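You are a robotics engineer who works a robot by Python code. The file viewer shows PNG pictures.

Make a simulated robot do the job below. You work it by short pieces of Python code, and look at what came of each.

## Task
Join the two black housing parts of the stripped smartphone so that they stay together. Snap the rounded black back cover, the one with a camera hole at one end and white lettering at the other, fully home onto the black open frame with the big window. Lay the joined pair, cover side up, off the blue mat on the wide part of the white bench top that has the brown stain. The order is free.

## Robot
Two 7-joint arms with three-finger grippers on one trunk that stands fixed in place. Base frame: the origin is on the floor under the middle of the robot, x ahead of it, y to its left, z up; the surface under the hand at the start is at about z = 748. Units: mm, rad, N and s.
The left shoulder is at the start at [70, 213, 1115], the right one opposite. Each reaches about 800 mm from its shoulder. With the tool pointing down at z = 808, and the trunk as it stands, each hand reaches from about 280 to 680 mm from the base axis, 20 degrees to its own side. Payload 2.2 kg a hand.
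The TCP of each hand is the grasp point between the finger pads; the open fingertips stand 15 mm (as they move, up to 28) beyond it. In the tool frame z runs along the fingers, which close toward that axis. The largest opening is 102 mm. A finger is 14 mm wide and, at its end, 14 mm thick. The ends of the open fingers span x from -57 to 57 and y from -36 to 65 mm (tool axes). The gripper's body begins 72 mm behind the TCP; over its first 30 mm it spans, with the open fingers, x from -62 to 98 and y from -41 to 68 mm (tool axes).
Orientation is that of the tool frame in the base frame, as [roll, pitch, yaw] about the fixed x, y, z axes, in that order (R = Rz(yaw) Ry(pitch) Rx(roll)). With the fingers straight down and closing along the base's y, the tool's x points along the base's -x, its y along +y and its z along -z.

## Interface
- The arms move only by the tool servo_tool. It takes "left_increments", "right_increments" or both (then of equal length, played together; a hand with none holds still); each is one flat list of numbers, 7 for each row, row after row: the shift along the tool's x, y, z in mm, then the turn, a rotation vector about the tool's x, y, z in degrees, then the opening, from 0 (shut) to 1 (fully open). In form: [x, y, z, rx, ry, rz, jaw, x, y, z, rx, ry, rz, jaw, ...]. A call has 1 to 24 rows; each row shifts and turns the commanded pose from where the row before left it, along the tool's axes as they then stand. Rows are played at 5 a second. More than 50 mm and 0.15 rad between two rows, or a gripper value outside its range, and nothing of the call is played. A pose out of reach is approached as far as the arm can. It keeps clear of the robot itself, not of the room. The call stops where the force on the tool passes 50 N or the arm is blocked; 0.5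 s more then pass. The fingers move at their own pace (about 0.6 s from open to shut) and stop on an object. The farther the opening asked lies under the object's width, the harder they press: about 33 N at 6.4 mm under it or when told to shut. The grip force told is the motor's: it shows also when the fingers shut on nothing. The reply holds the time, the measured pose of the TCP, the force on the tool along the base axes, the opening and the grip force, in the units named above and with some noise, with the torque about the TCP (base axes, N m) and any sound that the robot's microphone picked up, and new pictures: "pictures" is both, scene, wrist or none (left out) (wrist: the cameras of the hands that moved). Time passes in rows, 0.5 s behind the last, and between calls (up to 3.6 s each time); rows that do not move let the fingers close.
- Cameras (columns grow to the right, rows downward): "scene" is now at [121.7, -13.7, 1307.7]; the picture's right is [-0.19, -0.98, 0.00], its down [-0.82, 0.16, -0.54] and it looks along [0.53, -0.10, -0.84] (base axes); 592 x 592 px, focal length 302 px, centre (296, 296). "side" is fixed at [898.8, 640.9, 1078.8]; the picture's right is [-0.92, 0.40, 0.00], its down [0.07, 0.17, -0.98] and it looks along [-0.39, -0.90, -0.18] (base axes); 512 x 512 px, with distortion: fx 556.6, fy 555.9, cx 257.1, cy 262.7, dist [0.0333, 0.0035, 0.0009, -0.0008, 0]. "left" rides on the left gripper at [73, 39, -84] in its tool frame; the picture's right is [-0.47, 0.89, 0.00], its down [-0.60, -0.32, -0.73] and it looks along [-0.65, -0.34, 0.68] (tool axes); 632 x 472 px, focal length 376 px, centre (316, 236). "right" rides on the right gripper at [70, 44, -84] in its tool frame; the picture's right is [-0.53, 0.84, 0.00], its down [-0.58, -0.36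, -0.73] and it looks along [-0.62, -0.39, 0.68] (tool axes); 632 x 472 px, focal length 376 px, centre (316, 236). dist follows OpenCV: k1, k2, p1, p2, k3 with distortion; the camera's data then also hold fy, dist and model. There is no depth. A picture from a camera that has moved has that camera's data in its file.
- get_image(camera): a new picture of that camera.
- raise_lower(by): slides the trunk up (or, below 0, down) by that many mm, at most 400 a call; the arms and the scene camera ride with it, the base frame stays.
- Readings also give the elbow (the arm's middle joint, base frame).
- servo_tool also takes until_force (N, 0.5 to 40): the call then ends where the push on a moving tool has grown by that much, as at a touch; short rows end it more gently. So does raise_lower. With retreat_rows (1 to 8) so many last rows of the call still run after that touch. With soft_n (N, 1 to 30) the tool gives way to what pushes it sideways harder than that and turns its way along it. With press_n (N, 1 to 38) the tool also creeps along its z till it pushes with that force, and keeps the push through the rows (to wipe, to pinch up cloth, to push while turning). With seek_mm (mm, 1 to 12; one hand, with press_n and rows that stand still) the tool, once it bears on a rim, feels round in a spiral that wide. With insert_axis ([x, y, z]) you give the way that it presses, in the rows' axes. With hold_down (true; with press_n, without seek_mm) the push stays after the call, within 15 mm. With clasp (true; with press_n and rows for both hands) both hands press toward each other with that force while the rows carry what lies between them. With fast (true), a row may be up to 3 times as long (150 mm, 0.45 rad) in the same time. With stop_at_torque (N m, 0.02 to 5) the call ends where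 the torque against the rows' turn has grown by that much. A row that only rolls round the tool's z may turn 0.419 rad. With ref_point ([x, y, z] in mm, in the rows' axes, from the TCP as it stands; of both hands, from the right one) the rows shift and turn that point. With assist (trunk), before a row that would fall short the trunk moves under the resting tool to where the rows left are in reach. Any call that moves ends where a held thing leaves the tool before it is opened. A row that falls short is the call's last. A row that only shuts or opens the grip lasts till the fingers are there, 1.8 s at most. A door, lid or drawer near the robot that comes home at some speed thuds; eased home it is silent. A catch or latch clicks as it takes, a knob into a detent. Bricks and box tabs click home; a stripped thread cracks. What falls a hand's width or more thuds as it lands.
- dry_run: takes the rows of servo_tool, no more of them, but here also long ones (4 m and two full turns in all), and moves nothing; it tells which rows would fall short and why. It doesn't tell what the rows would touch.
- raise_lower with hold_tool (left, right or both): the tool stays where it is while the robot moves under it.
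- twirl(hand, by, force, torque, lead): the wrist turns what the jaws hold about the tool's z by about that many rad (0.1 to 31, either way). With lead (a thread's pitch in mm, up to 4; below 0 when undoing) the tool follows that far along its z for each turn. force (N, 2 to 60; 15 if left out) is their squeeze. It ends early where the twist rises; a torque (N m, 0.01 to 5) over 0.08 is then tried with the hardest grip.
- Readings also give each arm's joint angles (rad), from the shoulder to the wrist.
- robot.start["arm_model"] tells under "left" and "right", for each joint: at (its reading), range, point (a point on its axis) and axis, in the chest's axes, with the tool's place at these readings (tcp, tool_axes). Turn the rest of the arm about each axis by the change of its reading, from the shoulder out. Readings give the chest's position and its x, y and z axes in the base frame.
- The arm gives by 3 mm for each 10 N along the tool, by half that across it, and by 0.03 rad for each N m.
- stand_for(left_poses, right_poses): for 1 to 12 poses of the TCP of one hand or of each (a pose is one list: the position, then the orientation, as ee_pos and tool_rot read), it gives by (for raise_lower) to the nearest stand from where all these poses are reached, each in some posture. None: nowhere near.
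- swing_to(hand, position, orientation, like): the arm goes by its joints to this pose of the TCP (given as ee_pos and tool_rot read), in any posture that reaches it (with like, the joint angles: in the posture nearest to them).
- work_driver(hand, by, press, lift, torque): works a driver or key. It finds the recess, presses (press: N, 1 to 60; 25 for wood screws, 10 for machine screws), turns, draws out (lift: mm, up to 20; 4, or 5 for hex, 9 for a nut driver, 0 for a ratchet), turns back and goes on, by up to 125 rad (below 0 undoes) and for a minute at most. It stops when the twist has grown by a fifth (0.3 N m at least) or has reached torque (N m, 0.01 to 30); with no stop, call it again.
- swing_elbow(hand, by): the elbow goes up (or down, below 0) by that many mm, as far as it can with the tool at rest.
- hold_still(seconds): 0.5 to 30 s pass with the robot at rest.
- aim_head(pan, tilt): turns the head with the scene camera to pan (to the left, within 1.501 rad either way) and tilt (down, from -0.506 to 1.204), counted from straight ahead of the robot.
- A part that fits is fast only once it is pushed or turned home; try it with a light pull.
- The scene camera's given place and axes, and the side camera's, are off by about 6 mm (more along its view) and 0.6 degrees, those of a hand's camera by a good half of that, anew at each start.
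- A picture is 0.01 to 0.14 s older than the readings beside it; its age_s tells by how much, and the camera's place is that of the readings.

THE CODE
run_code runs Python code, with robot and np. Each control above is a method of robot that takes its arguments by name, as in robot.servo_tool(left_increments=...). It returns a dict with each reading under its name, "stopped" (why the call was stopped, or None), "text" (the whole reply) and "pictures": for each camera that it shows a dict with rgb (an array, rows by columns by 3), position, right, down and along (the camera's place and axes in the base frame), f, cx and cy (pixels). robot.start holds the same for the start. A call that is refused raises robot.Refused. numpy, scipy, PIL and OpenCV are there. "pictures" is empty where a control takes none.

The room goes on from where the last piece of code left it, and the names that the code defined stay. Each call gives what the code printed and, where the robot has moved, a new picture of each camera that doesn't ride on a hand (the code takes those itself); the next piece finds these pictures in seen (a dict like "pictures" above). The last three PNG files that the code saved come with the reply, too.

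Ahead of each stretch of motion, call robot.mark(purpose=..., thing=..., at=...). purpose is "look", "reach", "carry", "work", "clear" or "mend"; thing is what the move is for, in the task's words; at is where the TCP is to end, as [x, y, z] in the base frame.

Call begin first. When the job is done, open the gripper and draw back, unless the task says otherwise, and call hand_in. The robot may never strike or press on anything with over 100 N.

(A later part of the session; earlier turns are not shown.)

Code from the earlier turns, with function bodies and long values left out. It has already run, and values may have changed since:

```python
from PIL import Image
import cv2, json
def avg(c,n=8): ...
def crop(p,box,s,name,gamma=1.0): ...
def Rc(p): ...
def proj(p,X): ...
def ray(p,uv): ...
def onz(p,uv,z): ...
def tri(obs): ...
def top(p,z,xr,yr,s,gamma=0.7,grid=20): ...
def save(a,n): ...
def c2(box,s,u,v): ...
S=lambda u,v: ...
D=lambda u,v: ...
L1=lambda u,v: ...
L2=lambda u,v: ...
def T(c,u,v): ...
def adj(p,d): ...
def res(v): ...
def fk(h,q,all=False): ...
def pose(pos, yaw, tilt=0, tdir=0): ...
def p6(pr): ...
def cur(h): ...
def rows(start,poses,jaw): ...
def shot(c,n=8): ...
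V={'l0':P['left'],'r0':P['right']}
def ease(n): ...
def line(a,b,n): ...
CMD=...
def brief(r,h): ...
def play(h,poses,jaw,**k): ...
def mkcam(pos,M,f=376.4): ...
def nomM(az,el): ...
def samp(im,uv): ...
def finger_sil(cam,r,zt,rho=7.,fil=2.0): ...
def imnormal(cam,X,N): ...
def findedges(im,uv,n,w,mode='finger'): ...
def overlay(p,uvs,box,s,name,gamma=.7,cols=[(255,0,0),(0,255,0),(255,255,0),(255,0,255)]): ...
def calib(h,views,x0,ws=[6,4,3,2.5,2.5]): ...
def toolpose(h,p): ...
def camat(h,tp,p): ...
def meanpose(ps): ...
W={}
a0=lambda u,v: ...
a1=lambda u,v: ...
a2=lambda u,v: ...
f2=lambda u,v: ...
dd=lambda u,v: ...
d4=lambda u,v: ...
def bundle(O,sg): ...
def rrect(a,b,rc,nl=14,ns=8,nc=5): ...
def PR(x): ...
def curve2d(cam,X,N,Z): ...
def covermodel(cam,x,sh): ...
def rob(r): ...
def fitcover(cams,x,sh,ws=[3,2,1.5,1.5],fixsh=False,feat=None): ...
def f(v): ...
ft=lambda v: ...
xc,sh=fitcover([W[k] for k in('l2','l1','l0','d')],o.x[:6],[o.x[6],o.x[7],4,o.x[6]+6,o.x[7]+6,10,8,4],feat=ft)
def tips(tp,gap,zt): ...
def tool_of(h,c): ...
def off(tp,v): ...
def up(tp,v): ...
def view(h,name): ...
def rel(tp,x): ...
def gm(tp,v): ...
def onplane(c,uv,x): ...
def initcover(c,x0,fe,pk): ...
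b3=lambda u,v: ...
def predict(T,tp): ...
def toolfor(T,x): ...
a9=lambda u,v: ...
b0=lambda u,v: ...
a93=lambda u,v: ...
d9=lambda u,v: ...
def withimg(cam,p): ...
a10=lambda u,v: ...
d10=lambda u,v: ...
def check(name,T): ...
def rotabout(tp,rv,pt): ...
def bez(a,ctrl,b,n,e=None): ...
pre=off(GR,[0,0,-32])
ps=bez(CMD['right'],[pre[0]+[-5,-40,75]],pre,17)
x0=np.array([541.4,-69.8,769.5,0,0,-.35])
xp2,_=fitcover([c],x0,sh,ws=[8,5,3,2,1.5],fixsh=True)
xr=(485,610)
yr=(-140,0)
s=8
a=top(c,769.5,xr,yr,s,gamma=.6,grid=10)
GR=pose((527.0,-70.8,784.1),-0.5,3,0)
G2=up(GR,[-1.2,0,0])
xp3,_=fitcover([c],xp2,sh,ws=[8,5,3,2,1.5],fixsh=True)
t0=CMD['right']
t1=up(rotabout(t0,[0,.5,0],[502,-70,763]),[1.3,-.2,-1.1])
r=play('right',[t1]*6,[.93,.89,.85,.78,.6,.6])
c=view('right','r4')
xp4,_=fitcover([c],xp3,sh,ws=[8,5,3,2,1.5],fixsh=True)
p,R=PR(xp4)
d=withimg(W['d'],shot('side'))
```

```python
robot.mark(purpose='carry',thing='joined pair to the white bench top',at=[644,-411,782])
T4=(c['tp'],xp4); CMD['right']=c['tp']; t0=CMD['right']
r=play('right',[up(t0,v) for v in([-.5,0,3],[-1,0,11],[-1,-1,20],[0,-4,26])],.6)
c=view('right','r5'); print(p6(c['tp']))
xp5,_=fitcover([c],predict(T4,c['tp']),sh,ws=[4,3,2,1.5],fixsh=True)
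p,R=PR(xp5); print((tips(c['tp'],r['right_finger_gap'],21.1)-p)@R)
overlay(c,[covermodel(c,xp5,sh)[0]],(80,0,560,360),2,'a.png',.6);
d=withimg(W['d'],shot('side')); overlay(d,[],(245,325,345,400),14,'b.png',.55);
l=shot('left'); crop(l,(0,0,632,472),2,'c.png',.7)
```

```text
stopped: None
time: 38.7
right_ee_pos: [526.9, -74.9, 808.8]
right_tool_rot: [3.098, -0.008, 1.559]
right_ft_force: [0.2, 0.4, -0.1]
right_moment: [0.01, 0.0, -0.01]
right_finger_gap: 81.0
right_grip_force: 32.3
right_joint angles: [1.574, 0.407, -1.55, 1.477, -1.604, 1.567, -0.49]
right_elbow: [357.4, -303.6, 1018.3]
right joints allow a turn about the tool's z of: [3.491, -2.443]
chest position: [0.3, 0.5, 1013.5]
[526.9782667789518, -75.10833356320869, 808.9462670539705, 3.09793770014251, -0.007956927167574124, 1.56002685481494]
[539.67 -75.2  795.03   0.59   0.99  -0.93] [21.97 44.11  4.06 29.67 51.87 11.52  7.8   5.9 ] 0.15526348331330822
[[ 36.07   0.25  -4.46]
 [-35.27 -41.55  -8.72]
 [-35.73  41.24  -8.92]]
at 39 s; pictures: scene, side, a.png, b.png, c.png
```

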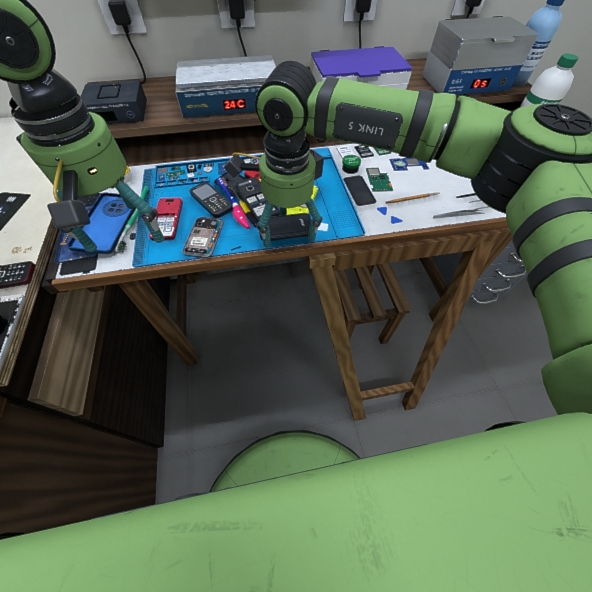

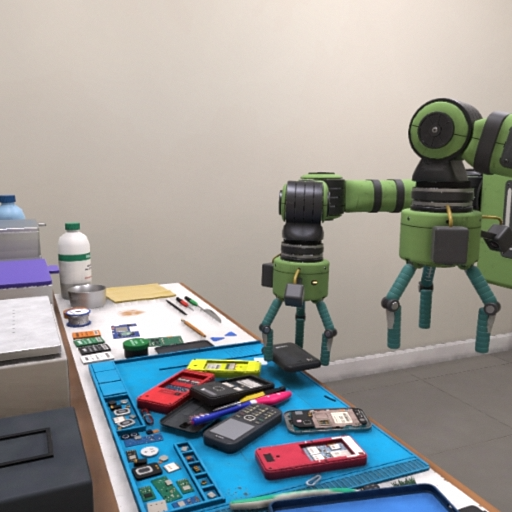

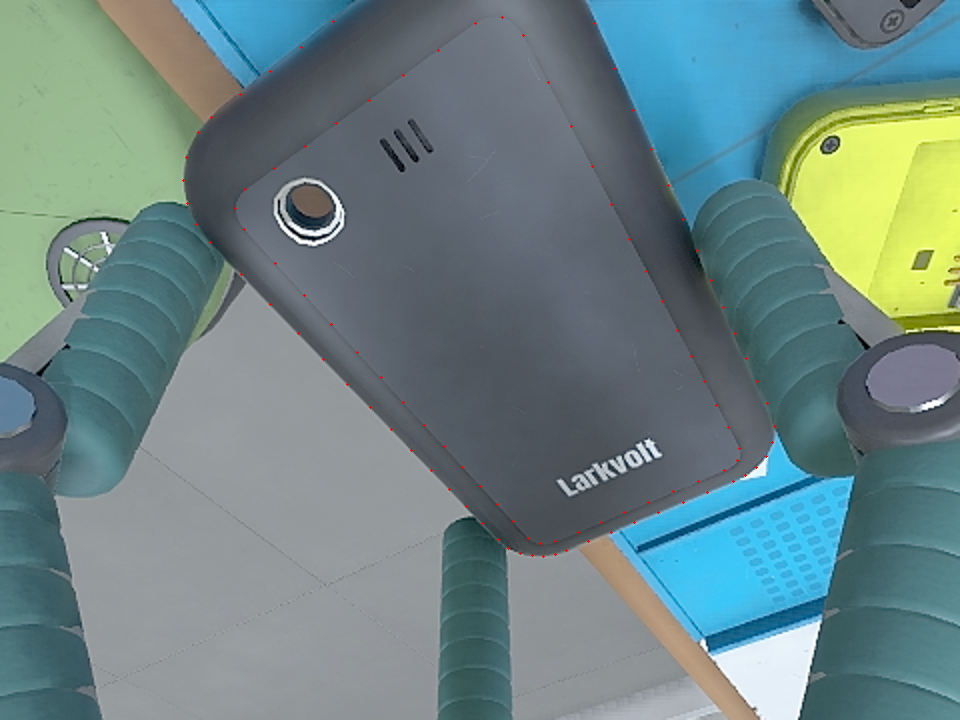

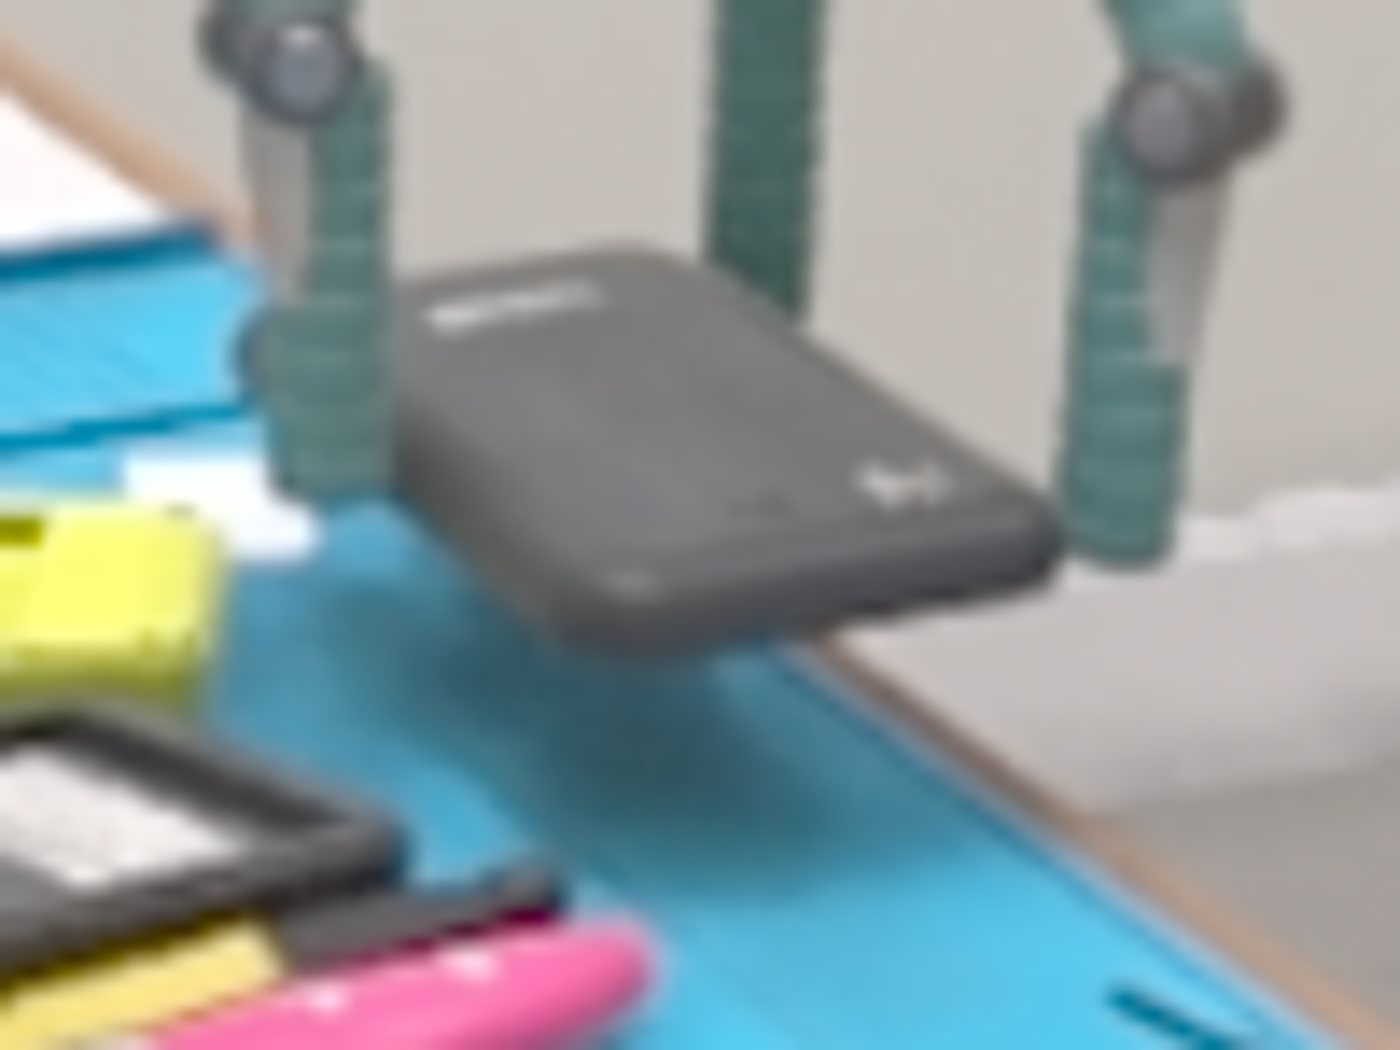

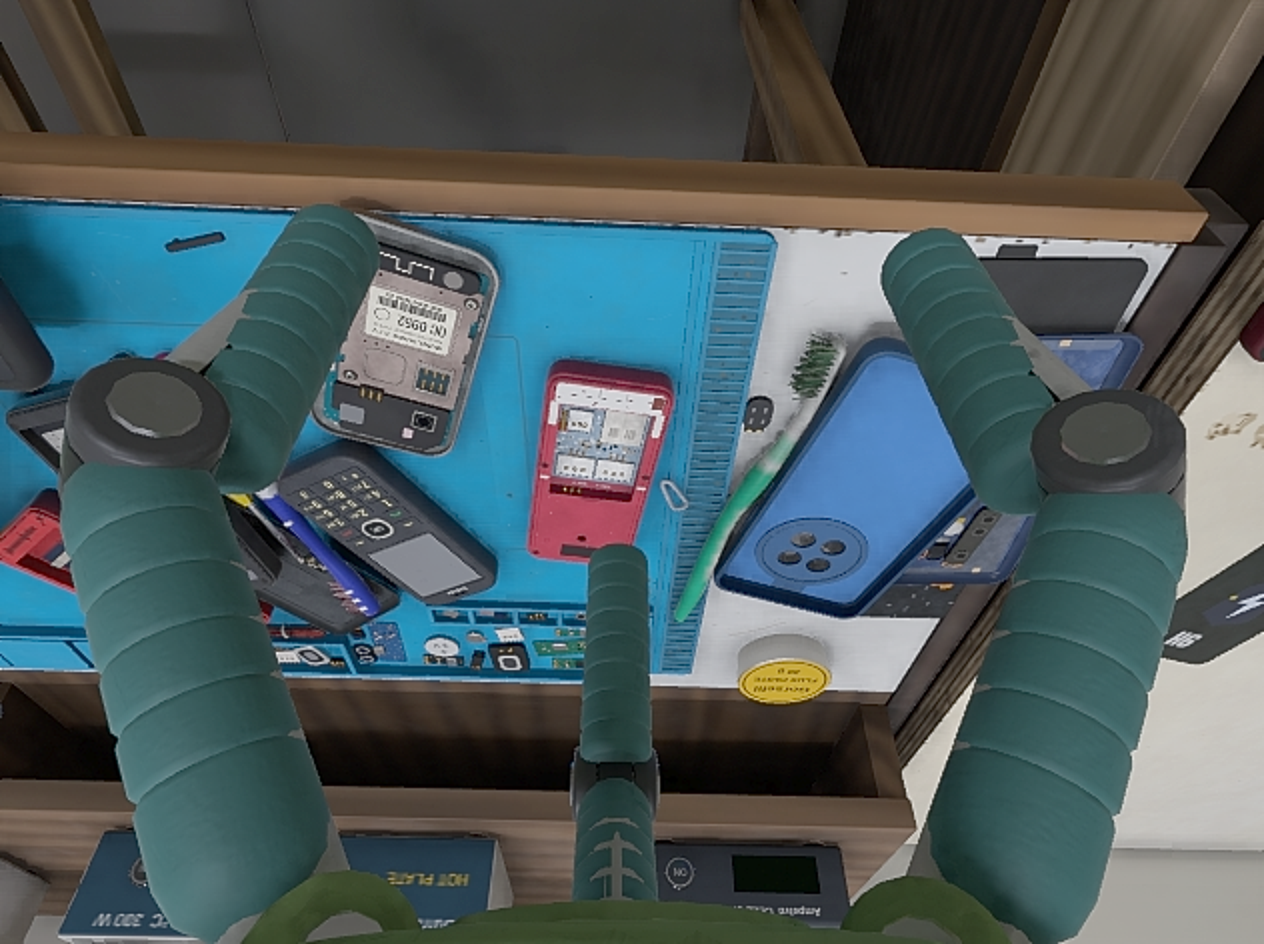

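```python
T5=(c['tp'],xp5); CMD['right']=c['tp']
for th in [2,3,3.5,4,4.5,5]:
    PL=toolfor(T5,[659,-411,770,0,-th,-2]); w=off(PL,[0,0,-213.5])[0]
    ps=bez(CMD['right'],[(560,-200,835),(640,-400,835)],up(PL,[0,0,14]),14)
    print(th,np.linalg.norm(w-[70.3,-212.8,1013.5]),tips(PL,81,21.1).ravel(),robot.dry_run(right_increments=rows(CMD['right'],ps+[PL],.6))['text'][:200])
print(np.linalg.norm(np.diff([p[0] for p in ps],axis=0),axis=1))
```

```text
2 588.9669648222123 [ 695.19 -412.01  766.8   622.62 -451.3   760.05  625.06 -368.55  759.84] right hand would fall short: row 12, 15 (row 12: the arm is stretched; short by 3.0 mm and 0.0 rad; no clear posture reaches the last pose from here; it does with the tool turned by [0.0, -0.262, 0.0]
3 585.2365064390755 [ 695.24 -412.01  767.44  622.8  -451.31  759.45  625.25 -368.55  759.22] every row is in reach
3.5 583.3773951417908 [ 695.26 -412.01  767.75  622.9  -451.31  759.14  625.34 -368.56  758.92] every row is in reach
4 581.5226045581263 [ 695.27 -412.01  768.07  622.99 -451.32  758.84  625.44 -368.56  758.61] every row is in reach
4.5 579.6723180896909 [ 695.29 -412.01  768.39  623.09 -451.32  758.54  625.54 -368.56  758.31] every row is in reach
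5 577.8267205871797 [ 695.3  -412.01  768.7   623.19 -451.32  758.24  625.64 -368.57  758.  ] every row is in reach
[16.76 26.94 36.03 43.11 47.1  47.19 43.27 36.01 26.85 17.7  10.32  5.38  1.78]
at 39 s; pictures: scene, side
```

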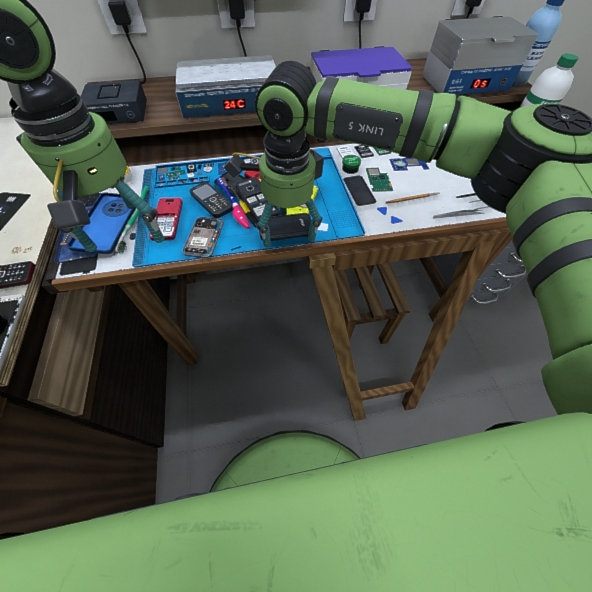

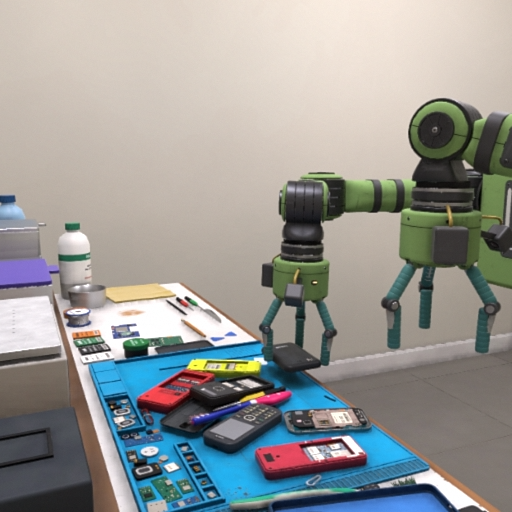

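```python
PL=toolfor(T5,[659,-411,770,0.3,-4.3,-2])
ps=bez(CMD['right'],[(555,-200,835),(632,-395,835)],up(PL,[0,0,12]),15)
r=play('right',ps,.6)
c=view('right','r6'); print(p6(c['tp']),p6(CMD['right']))
xp6,_=fitcover([c],predict(T5,c['tp']),sh,ws=[4,3,2,1.5],fixsh=True)
print(tips(c['tp'],81,21.1))
overlay(c,[covermodel(c,xp6,sh)[0]],(0,0,632,472),2,'a.png',.8);
xr=(570,750);yr=(-500,-310);s=6
a=top(W['r1'],757,xr,yr,s,gamma=1)
for g,z,col in[(81,21.1,(255,0,0)),(88,19,(0,160,0))]:
    for t in tips(c['tp'],g,z): cv2.circle(a,(int((yr[1]-t[1])*s),int((xr[1]-t[0])*s)),7*s,col,1)
p,R=PR(xp6)
for t in p+rrect(29.2,52,11.5)[0]@R.T: cv2.circle(a,(int((yr[1]-t[1])*s),int((xr[1]-t[0])*s)),2,(0,0,0),-1)
save(a,'b.png')
```

```text
stopped: None
time: 42.5
right_ee_pos: [642.3, -412.0, 796.2]
right_tool_rot: [3.003, 0.004, 1.542]
right_ft_force: [0.1, -0.5, 0.2]
right_moment: [-0.03, -0.03, -0.02]
right_finger_gap: 81.0
right_grip_force: 31.6
right_joint angles: [1.546, 0.567, -1.525, 0.457, -1.6, 1.428, -1.653]
right_elbow: [339.3, -350.2, 1010.7]
right joints allow a turn about the tool's z of: [4.538, -1.222]
chest position: [0.3, 0.5, 1013.9]
[642.3218955003512, -411.64655232892994, 796.2592705131092, 3.003052493479088, 0.0028969228351602982, 1.5418431288140961] [645.0870426554611, -410.56026738385157, 794.6873258030837, 3.005646424582652, -0.00240821816970449, 1.5416126185832943]
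[ 656.28 -412.14  783.63   -0.02   -4.48   -1.93] [21.97 44.11  4.06 29.67 51.87 11.52  7.8   5.9 ] 0.178018383136336
[[ 692.56 -413.14  781.96]
 [ 620.37 -452.49  772.18]
 [ 622.77 -369.74  771.94]]
at 42 s; pictures: scene, side, a.png, b.png
```

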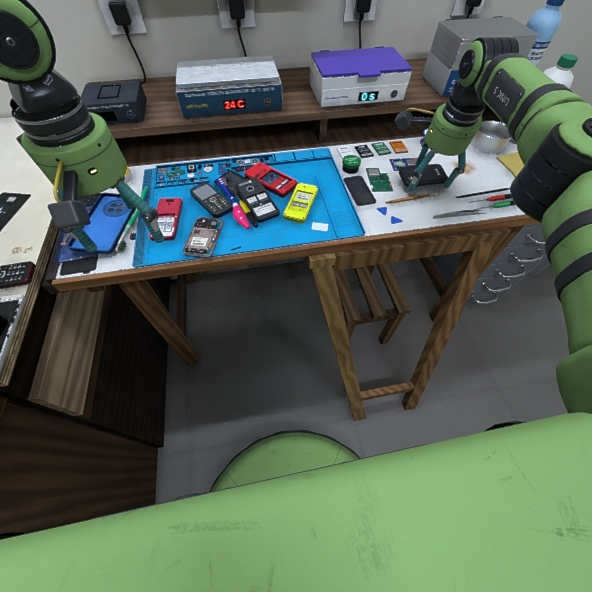

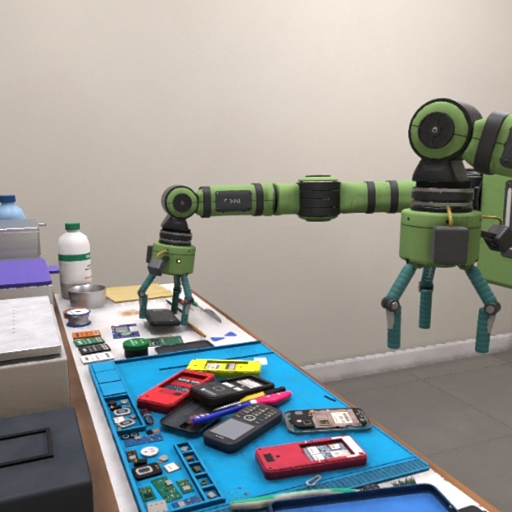

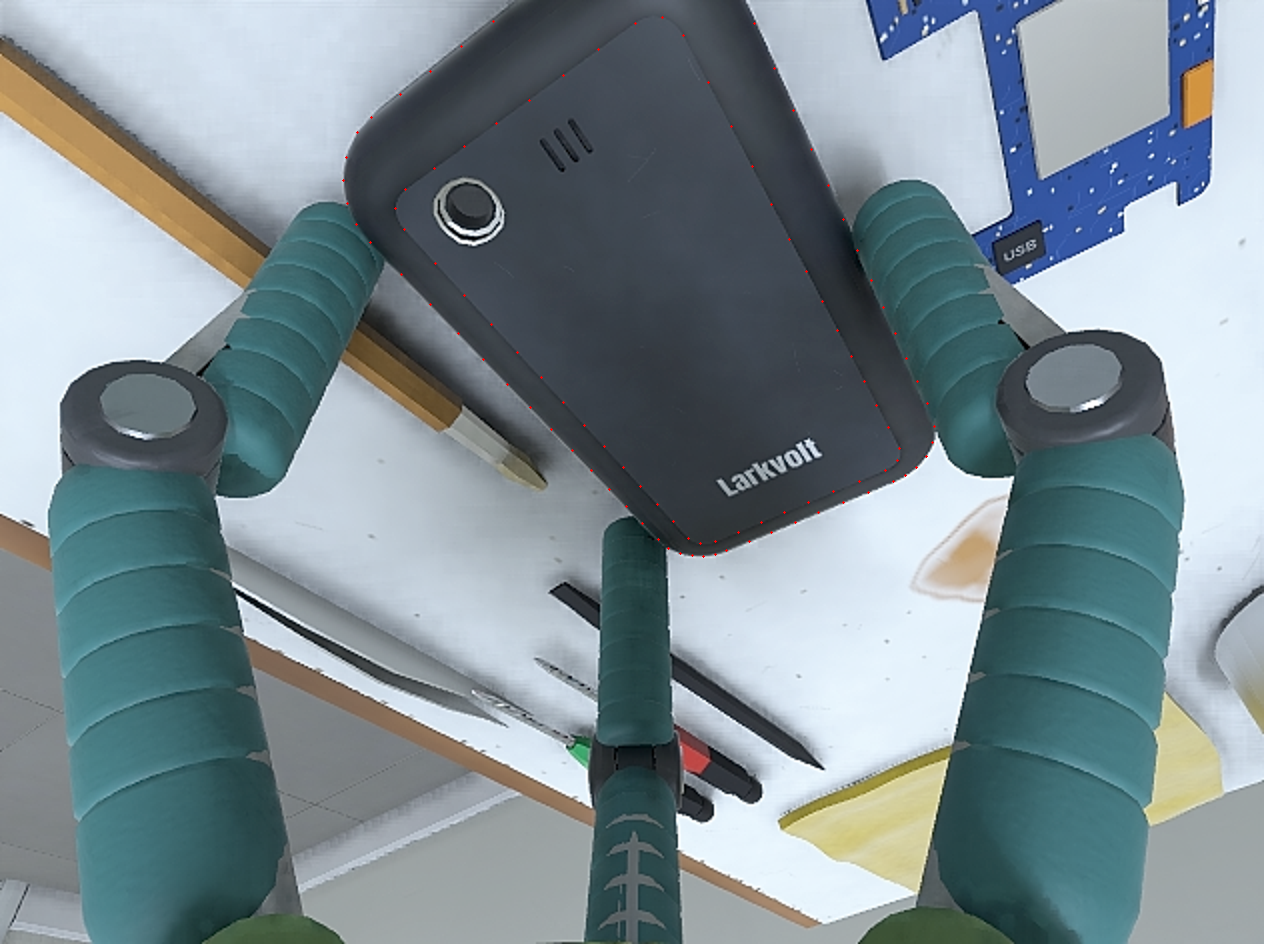

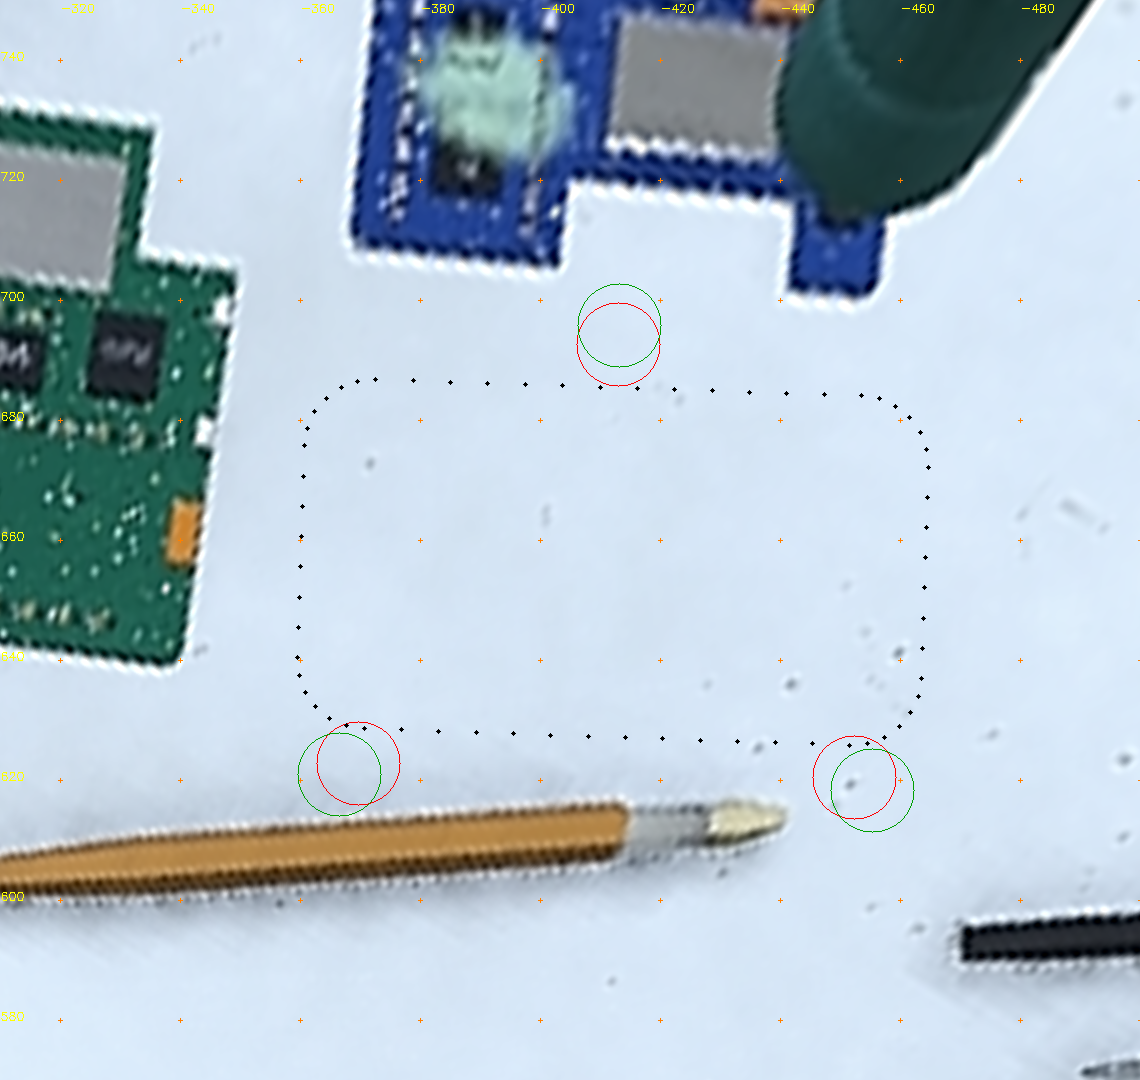

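```python
T6r=(c['tp'],xp6); t0=CMD['right']; t1=rotabout(t0,[0,-.35,0],off(t0,[0,0,-213.5])[0])
r=play('right',[up(t1,[0,0,-z]) for z in(3,7,10.5,13,14.5,16,17.5)],.6,until_force=3)
c=view('right','r7'); print(p6(c['tp']),p6(CMD['right']))
xp7,_=fitcover([c],predict(T6r,c['tp']),sh,ws=[4,3,2,1.5],fixsh=True)
print(tips(c['tp'],81,21.1))
overlay(c,[covermodel(c,xp7,sh)[0]],(0,0,632,472),2,'a.png',.8);
d=withimg(W['d'],shot('side')); overlay(d,[],(120,285,220,350),12,'b.png',.8);
```

```text
stopped: stopped in row 6 (right hand): the force on the tool changed by as much as was asked; the commanded pose now lies on the row's line, as far along as the tool got
time: 44.1
right_ee_pos: [645.2, -410.4, 785.2]
right_tool_rot: [3.003, -0.001, 1.543]
right_ft_force: [0.5, 0.2, 0.6]
right_moment: [-0.01, 0.02, 0.02]
right_finger_gap: 81.0
right_grip_force: 31.9
right_joint angles: [1.527, 0.538, -1.52, 0.398, -1.595, 1.408, -1.684]
right_elbow: [344.2, -341.7, 1003.7]
right joints allow a turn about the tool's z of: [4.887, -1.222]
chest position: [0.2, 0.5, 1013.9]
stopped in row 6 (right hand): the force on the tool changed by as much as was asked; the commanded pose now lies on the row's line, as far along as the tool got
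[644.4102690137324, -410.99114978203926, 785.6828079252539, 3.0026415350601763, -0.0005040839354768512, 1.5430540282160168] [646.3786551109087, -410.56026738385157, 777.3680419874031, 2.9995403529601354, -0.0025864199924956477, 1.5416278674240562]
[ 658.39 -411.41  773.1     0.21   -4.5    -1.9 ] [21.97 44.11  4.06 29.67 51.87 11.52  7.8   5.9 ] 0.1583701174386007
[[ 694.65 -412.38  771.41]
 [ 622.52 -451.78  761.46]
 [ 624.82 -369.02  761.5 ]]
at 44 s; pictures: scene, side, a.png, b.png
```

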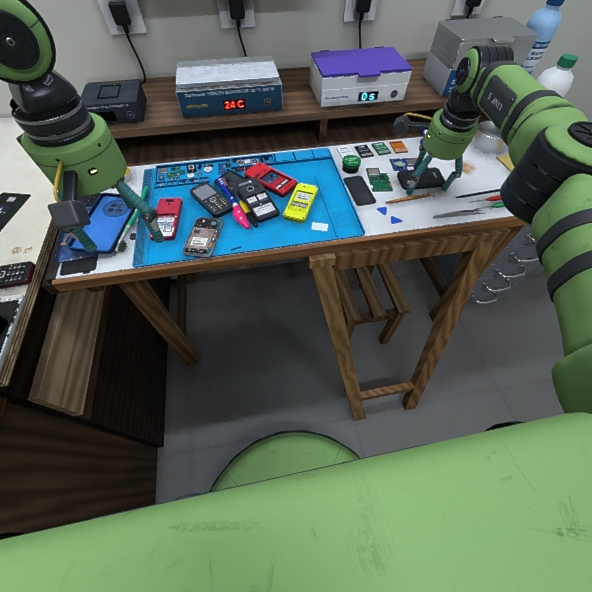

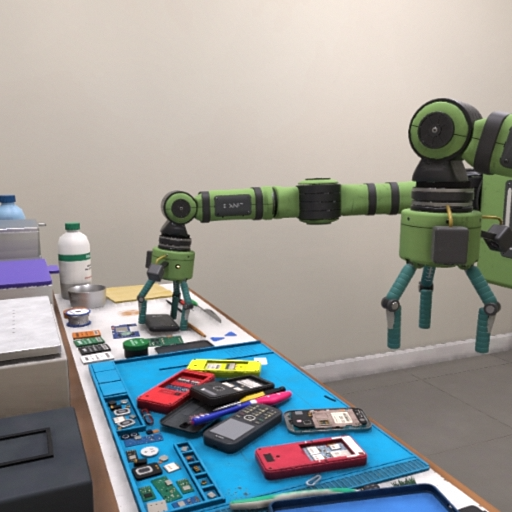

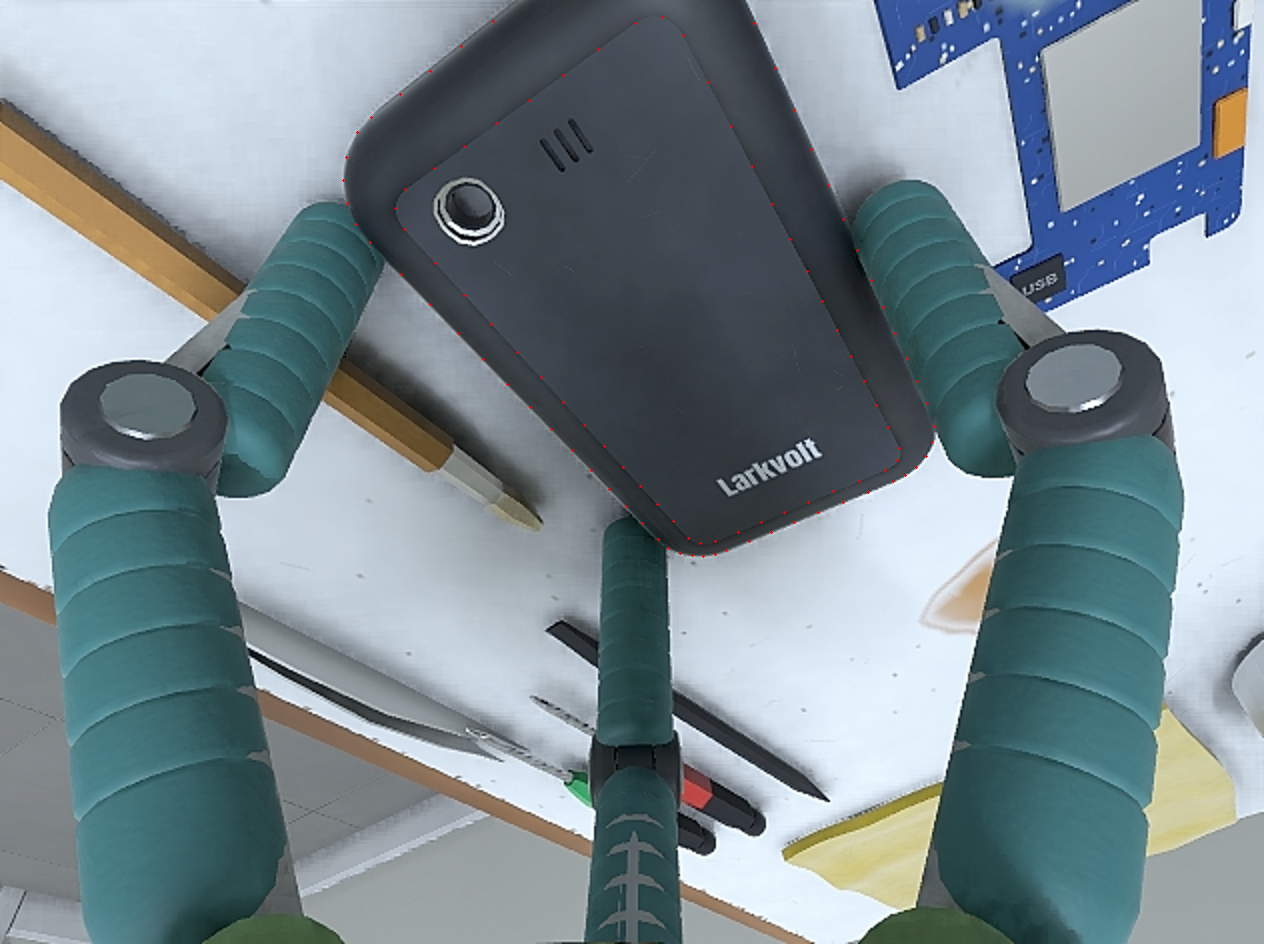

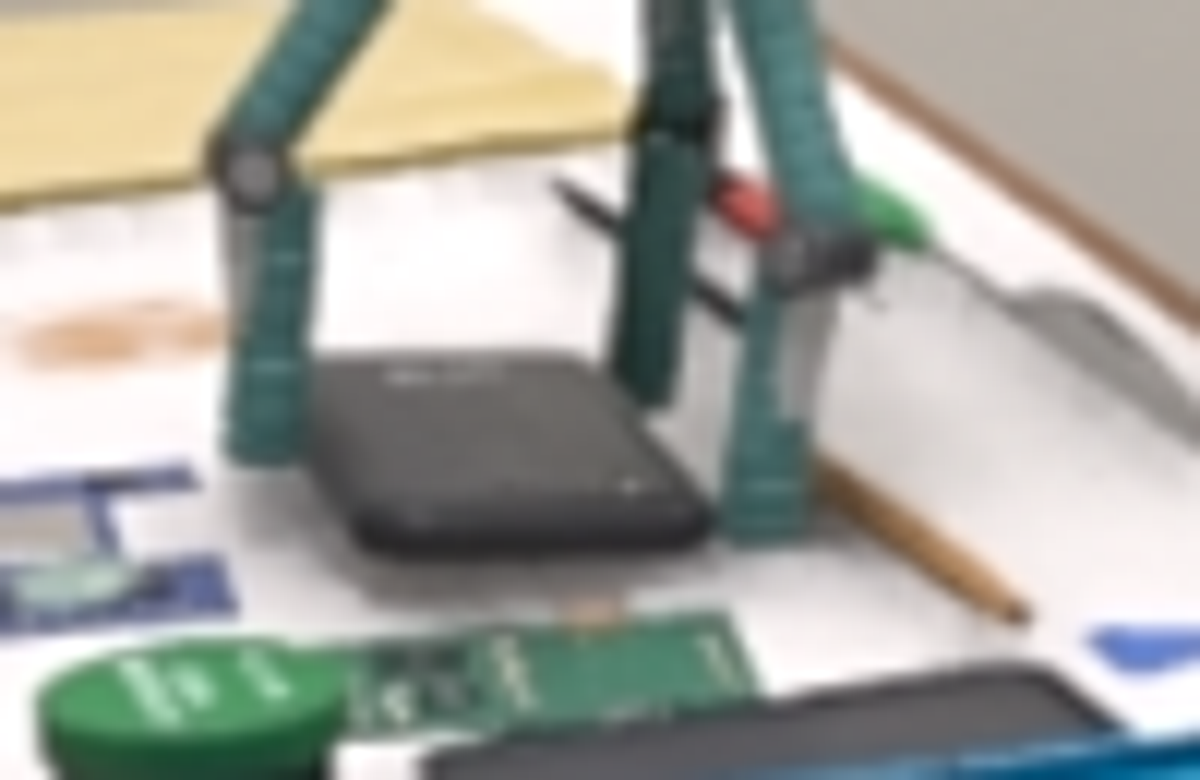

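```python
tv=lambda u,v:proj(W['r1'],[750-v/6,-310-u/6,757])
for n,a,b in [('pcb corner',(899,89),(559,268)),('notch',(1000,38),(569,181)),('notch2',(1032,247),(796,202)),('brush tip',(542,526),(787,816)),('spud',(551,625),(961,943)),('speck',(694,591),(1014,797))]:
    print(n,tri([(W['r7'],f2(*a)),(W['r1'],tv(*b))]))
xr=(580,740);yr=(-520,-350)
save(np.hstack([top(W['r1'],757.5,xr,yr,4.5,gamma=1.5),top(W['r7'],757.5,xr,yr,4.5,gamma=1)]),'a.png')
```

```text
pcb corner (array([ 704.39, -402.24,  757.67]), [array([0.65, 1.55]), array([ 0.35, -0.26])])
notch (array([ 719.11, -404.31,  757.54]), [array([0.26, 0.65]), array([ 0.14, -0.1 ])])
notch2 (array([ 714.91, -441.4 ,  757.8 ]), [array([0.98, 1.3 ]), array([ 0.29, -0.41])])
brush tip (array([ 609.43, -436.48,  762.57]), [array([0.78, 1.15]), array([ 0.39, -0.47])])
spud (array([ 589.06, -465.26,  762.01]), [array([0.71, 1.03]), array([ 0.36, -0.52])])
speck (array([ 619.44, -482.27,  755.56]), [array([-1.94, -2.55]), array([-0.77,  1.32])])
at 44 s; pictures: a.png
```

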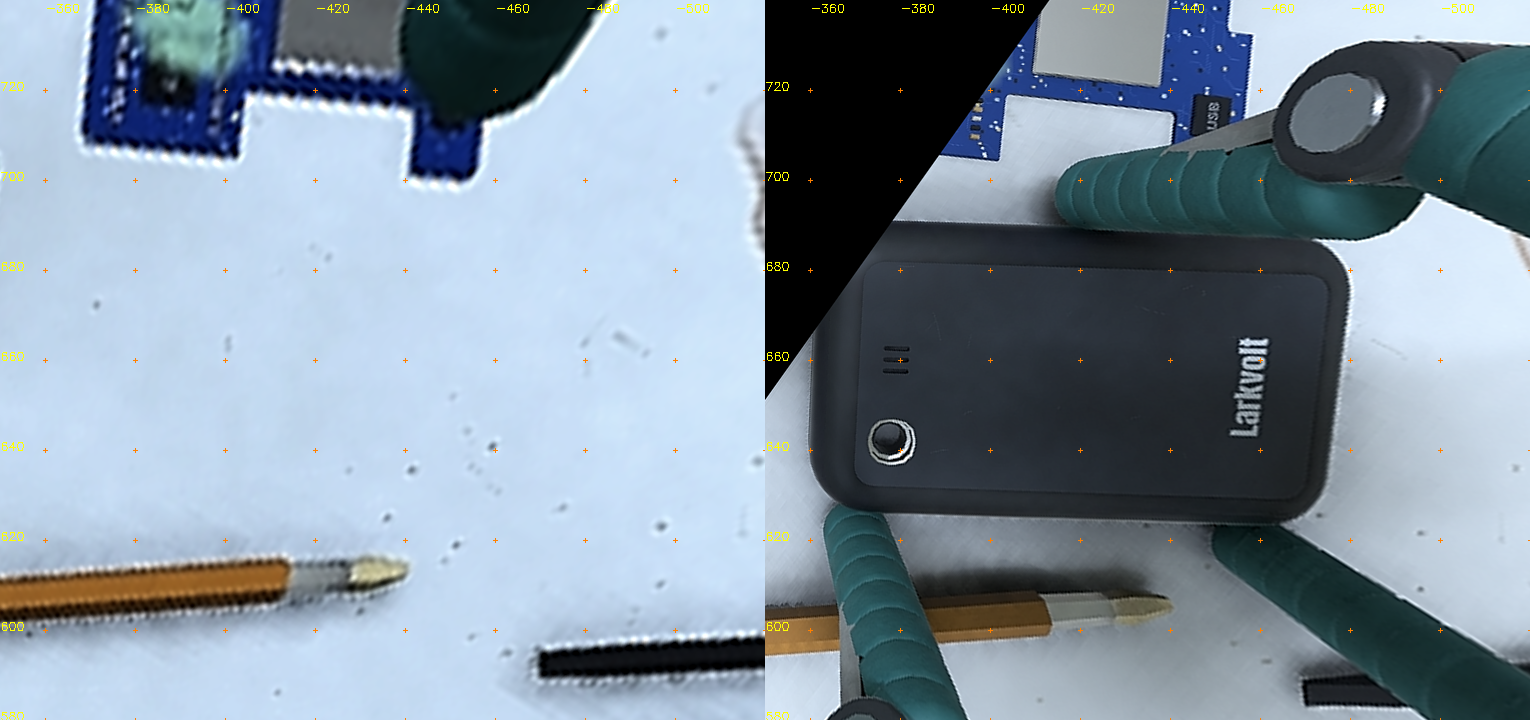

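```python
CMD['right']=c['tp']; t0=CMD['right']
r=play('right',[up(t0,[0,0,-1.5])]+[up(t0,[0,0,-2.8])]*3,.6)
```

```text
stopped: None
time: 45.0
right_ee_pos: [645.5, -410.5, 785.1]
right_tool_rot: [3.004, -0.001, 1.545]
right_ft_force: [0.2, 0.3, 5.0]
right_mean force: [-0.19, -0.64, 5.04]
right_moment: [0.02, 0.15, 0.04]
right_finger_gap: 81.0
right_grip_force: 32.3
right_joint angles: [1.527, 0.513, -1.518, 0.346, -1.593, 1.408, -1.714]
right_elbow: [346.6, -333.3, 1000.1]
right joints allow a turn about the tool's z of: [4.887, -1.222]
chest position: [-1.2, -0.4, 1015.1]
at 45 s; pictures: scene, side
```

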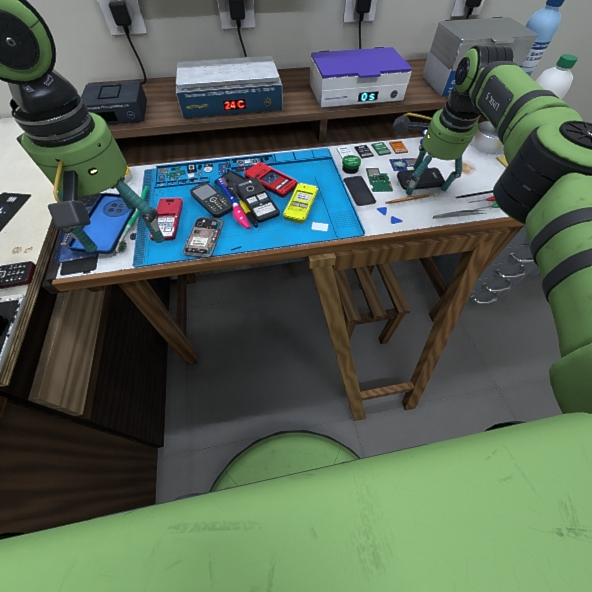

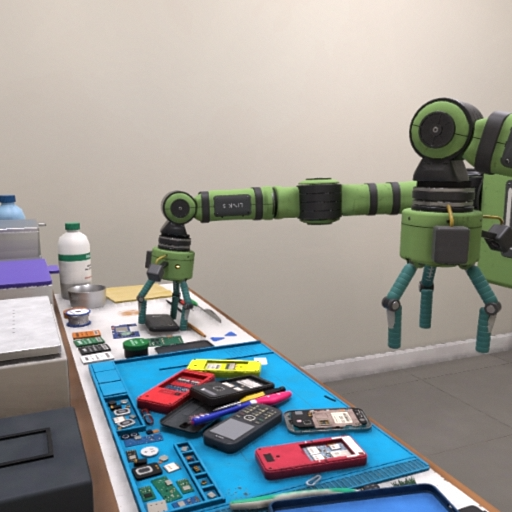

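```python
robot.mark(purpose='clear',thing='joined pair',at=[530,-400,890])
t0=CMD['right']; t1=up(t0,[0,0,1])
ps=[t1]*4+[up(t1,[-.3,0,5]),up(t1,[-1.5,0,16])]
RH=pose((530,-400,890),-2,0,0)
e=np.sin(np.arange(1,8)/7*np.pi/2)**1.25
ps+=bez(ps[-1],[t1[0]+[-12,0,80]],RH,7,e)
jw=[.80,.84,.88,.88]+[.88]*(len(ps)-4)
print(np.linalg.norm(np.diff([p[0] for p in ps],axis=0),axis=1))
print(robot.dry_run(right_increments=rows(CMD['right'],ps,jw))['text'])
r=play('right',ps,jw)
d=withimg(W['d'],shot('side')); overlay(d,[],(100,285,240,360),10,'a.png',.8);
s=shot('scene'); crop(s,(340,130,520,240),8,'b.png',.8)
A=np.array(Image.fromarray(V['s1']['rgb']).crop((50,130,350,290)).resize((1200,640),Image.BICUBIC)); B=np.array(Image.fromarray(s['rgb']).crop((50,130,350,290)).resize((1200,640),Image.BICUBIC)); save(np.vstack([A,B]),'c.png')
```

```text
[ 0.    0.    0.    5.01 11.07 19.43 25.55 28.37 29.17 26.08 18.23  6.56]
every row is in reach
stopped: None
time: 48.4
right_ee_pos: [528.3, -400.6, 890.0]
right_tool_rot: [3.138, 0.001, 1.534]
right_ft_force: [0.3, 0.1, 0.4]
right_moment: [-0.01, -0.03, 0.01]
right_finger_gap: 87.6
right_grip_force: 0.1
right_joint angles: [1.721, 0.984, -1.508, 1.26, -1.552, 1.772, -1.253]
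right_elbow: [258.6, -449.2, 1044.3]
right joints allow a turn about the tool's z of: [4.189, -1.745]
chest position: [-0.7, -0.9, 1014.4]
at 48 s; pictures: scene, side, a.png, b.png, c.png
```

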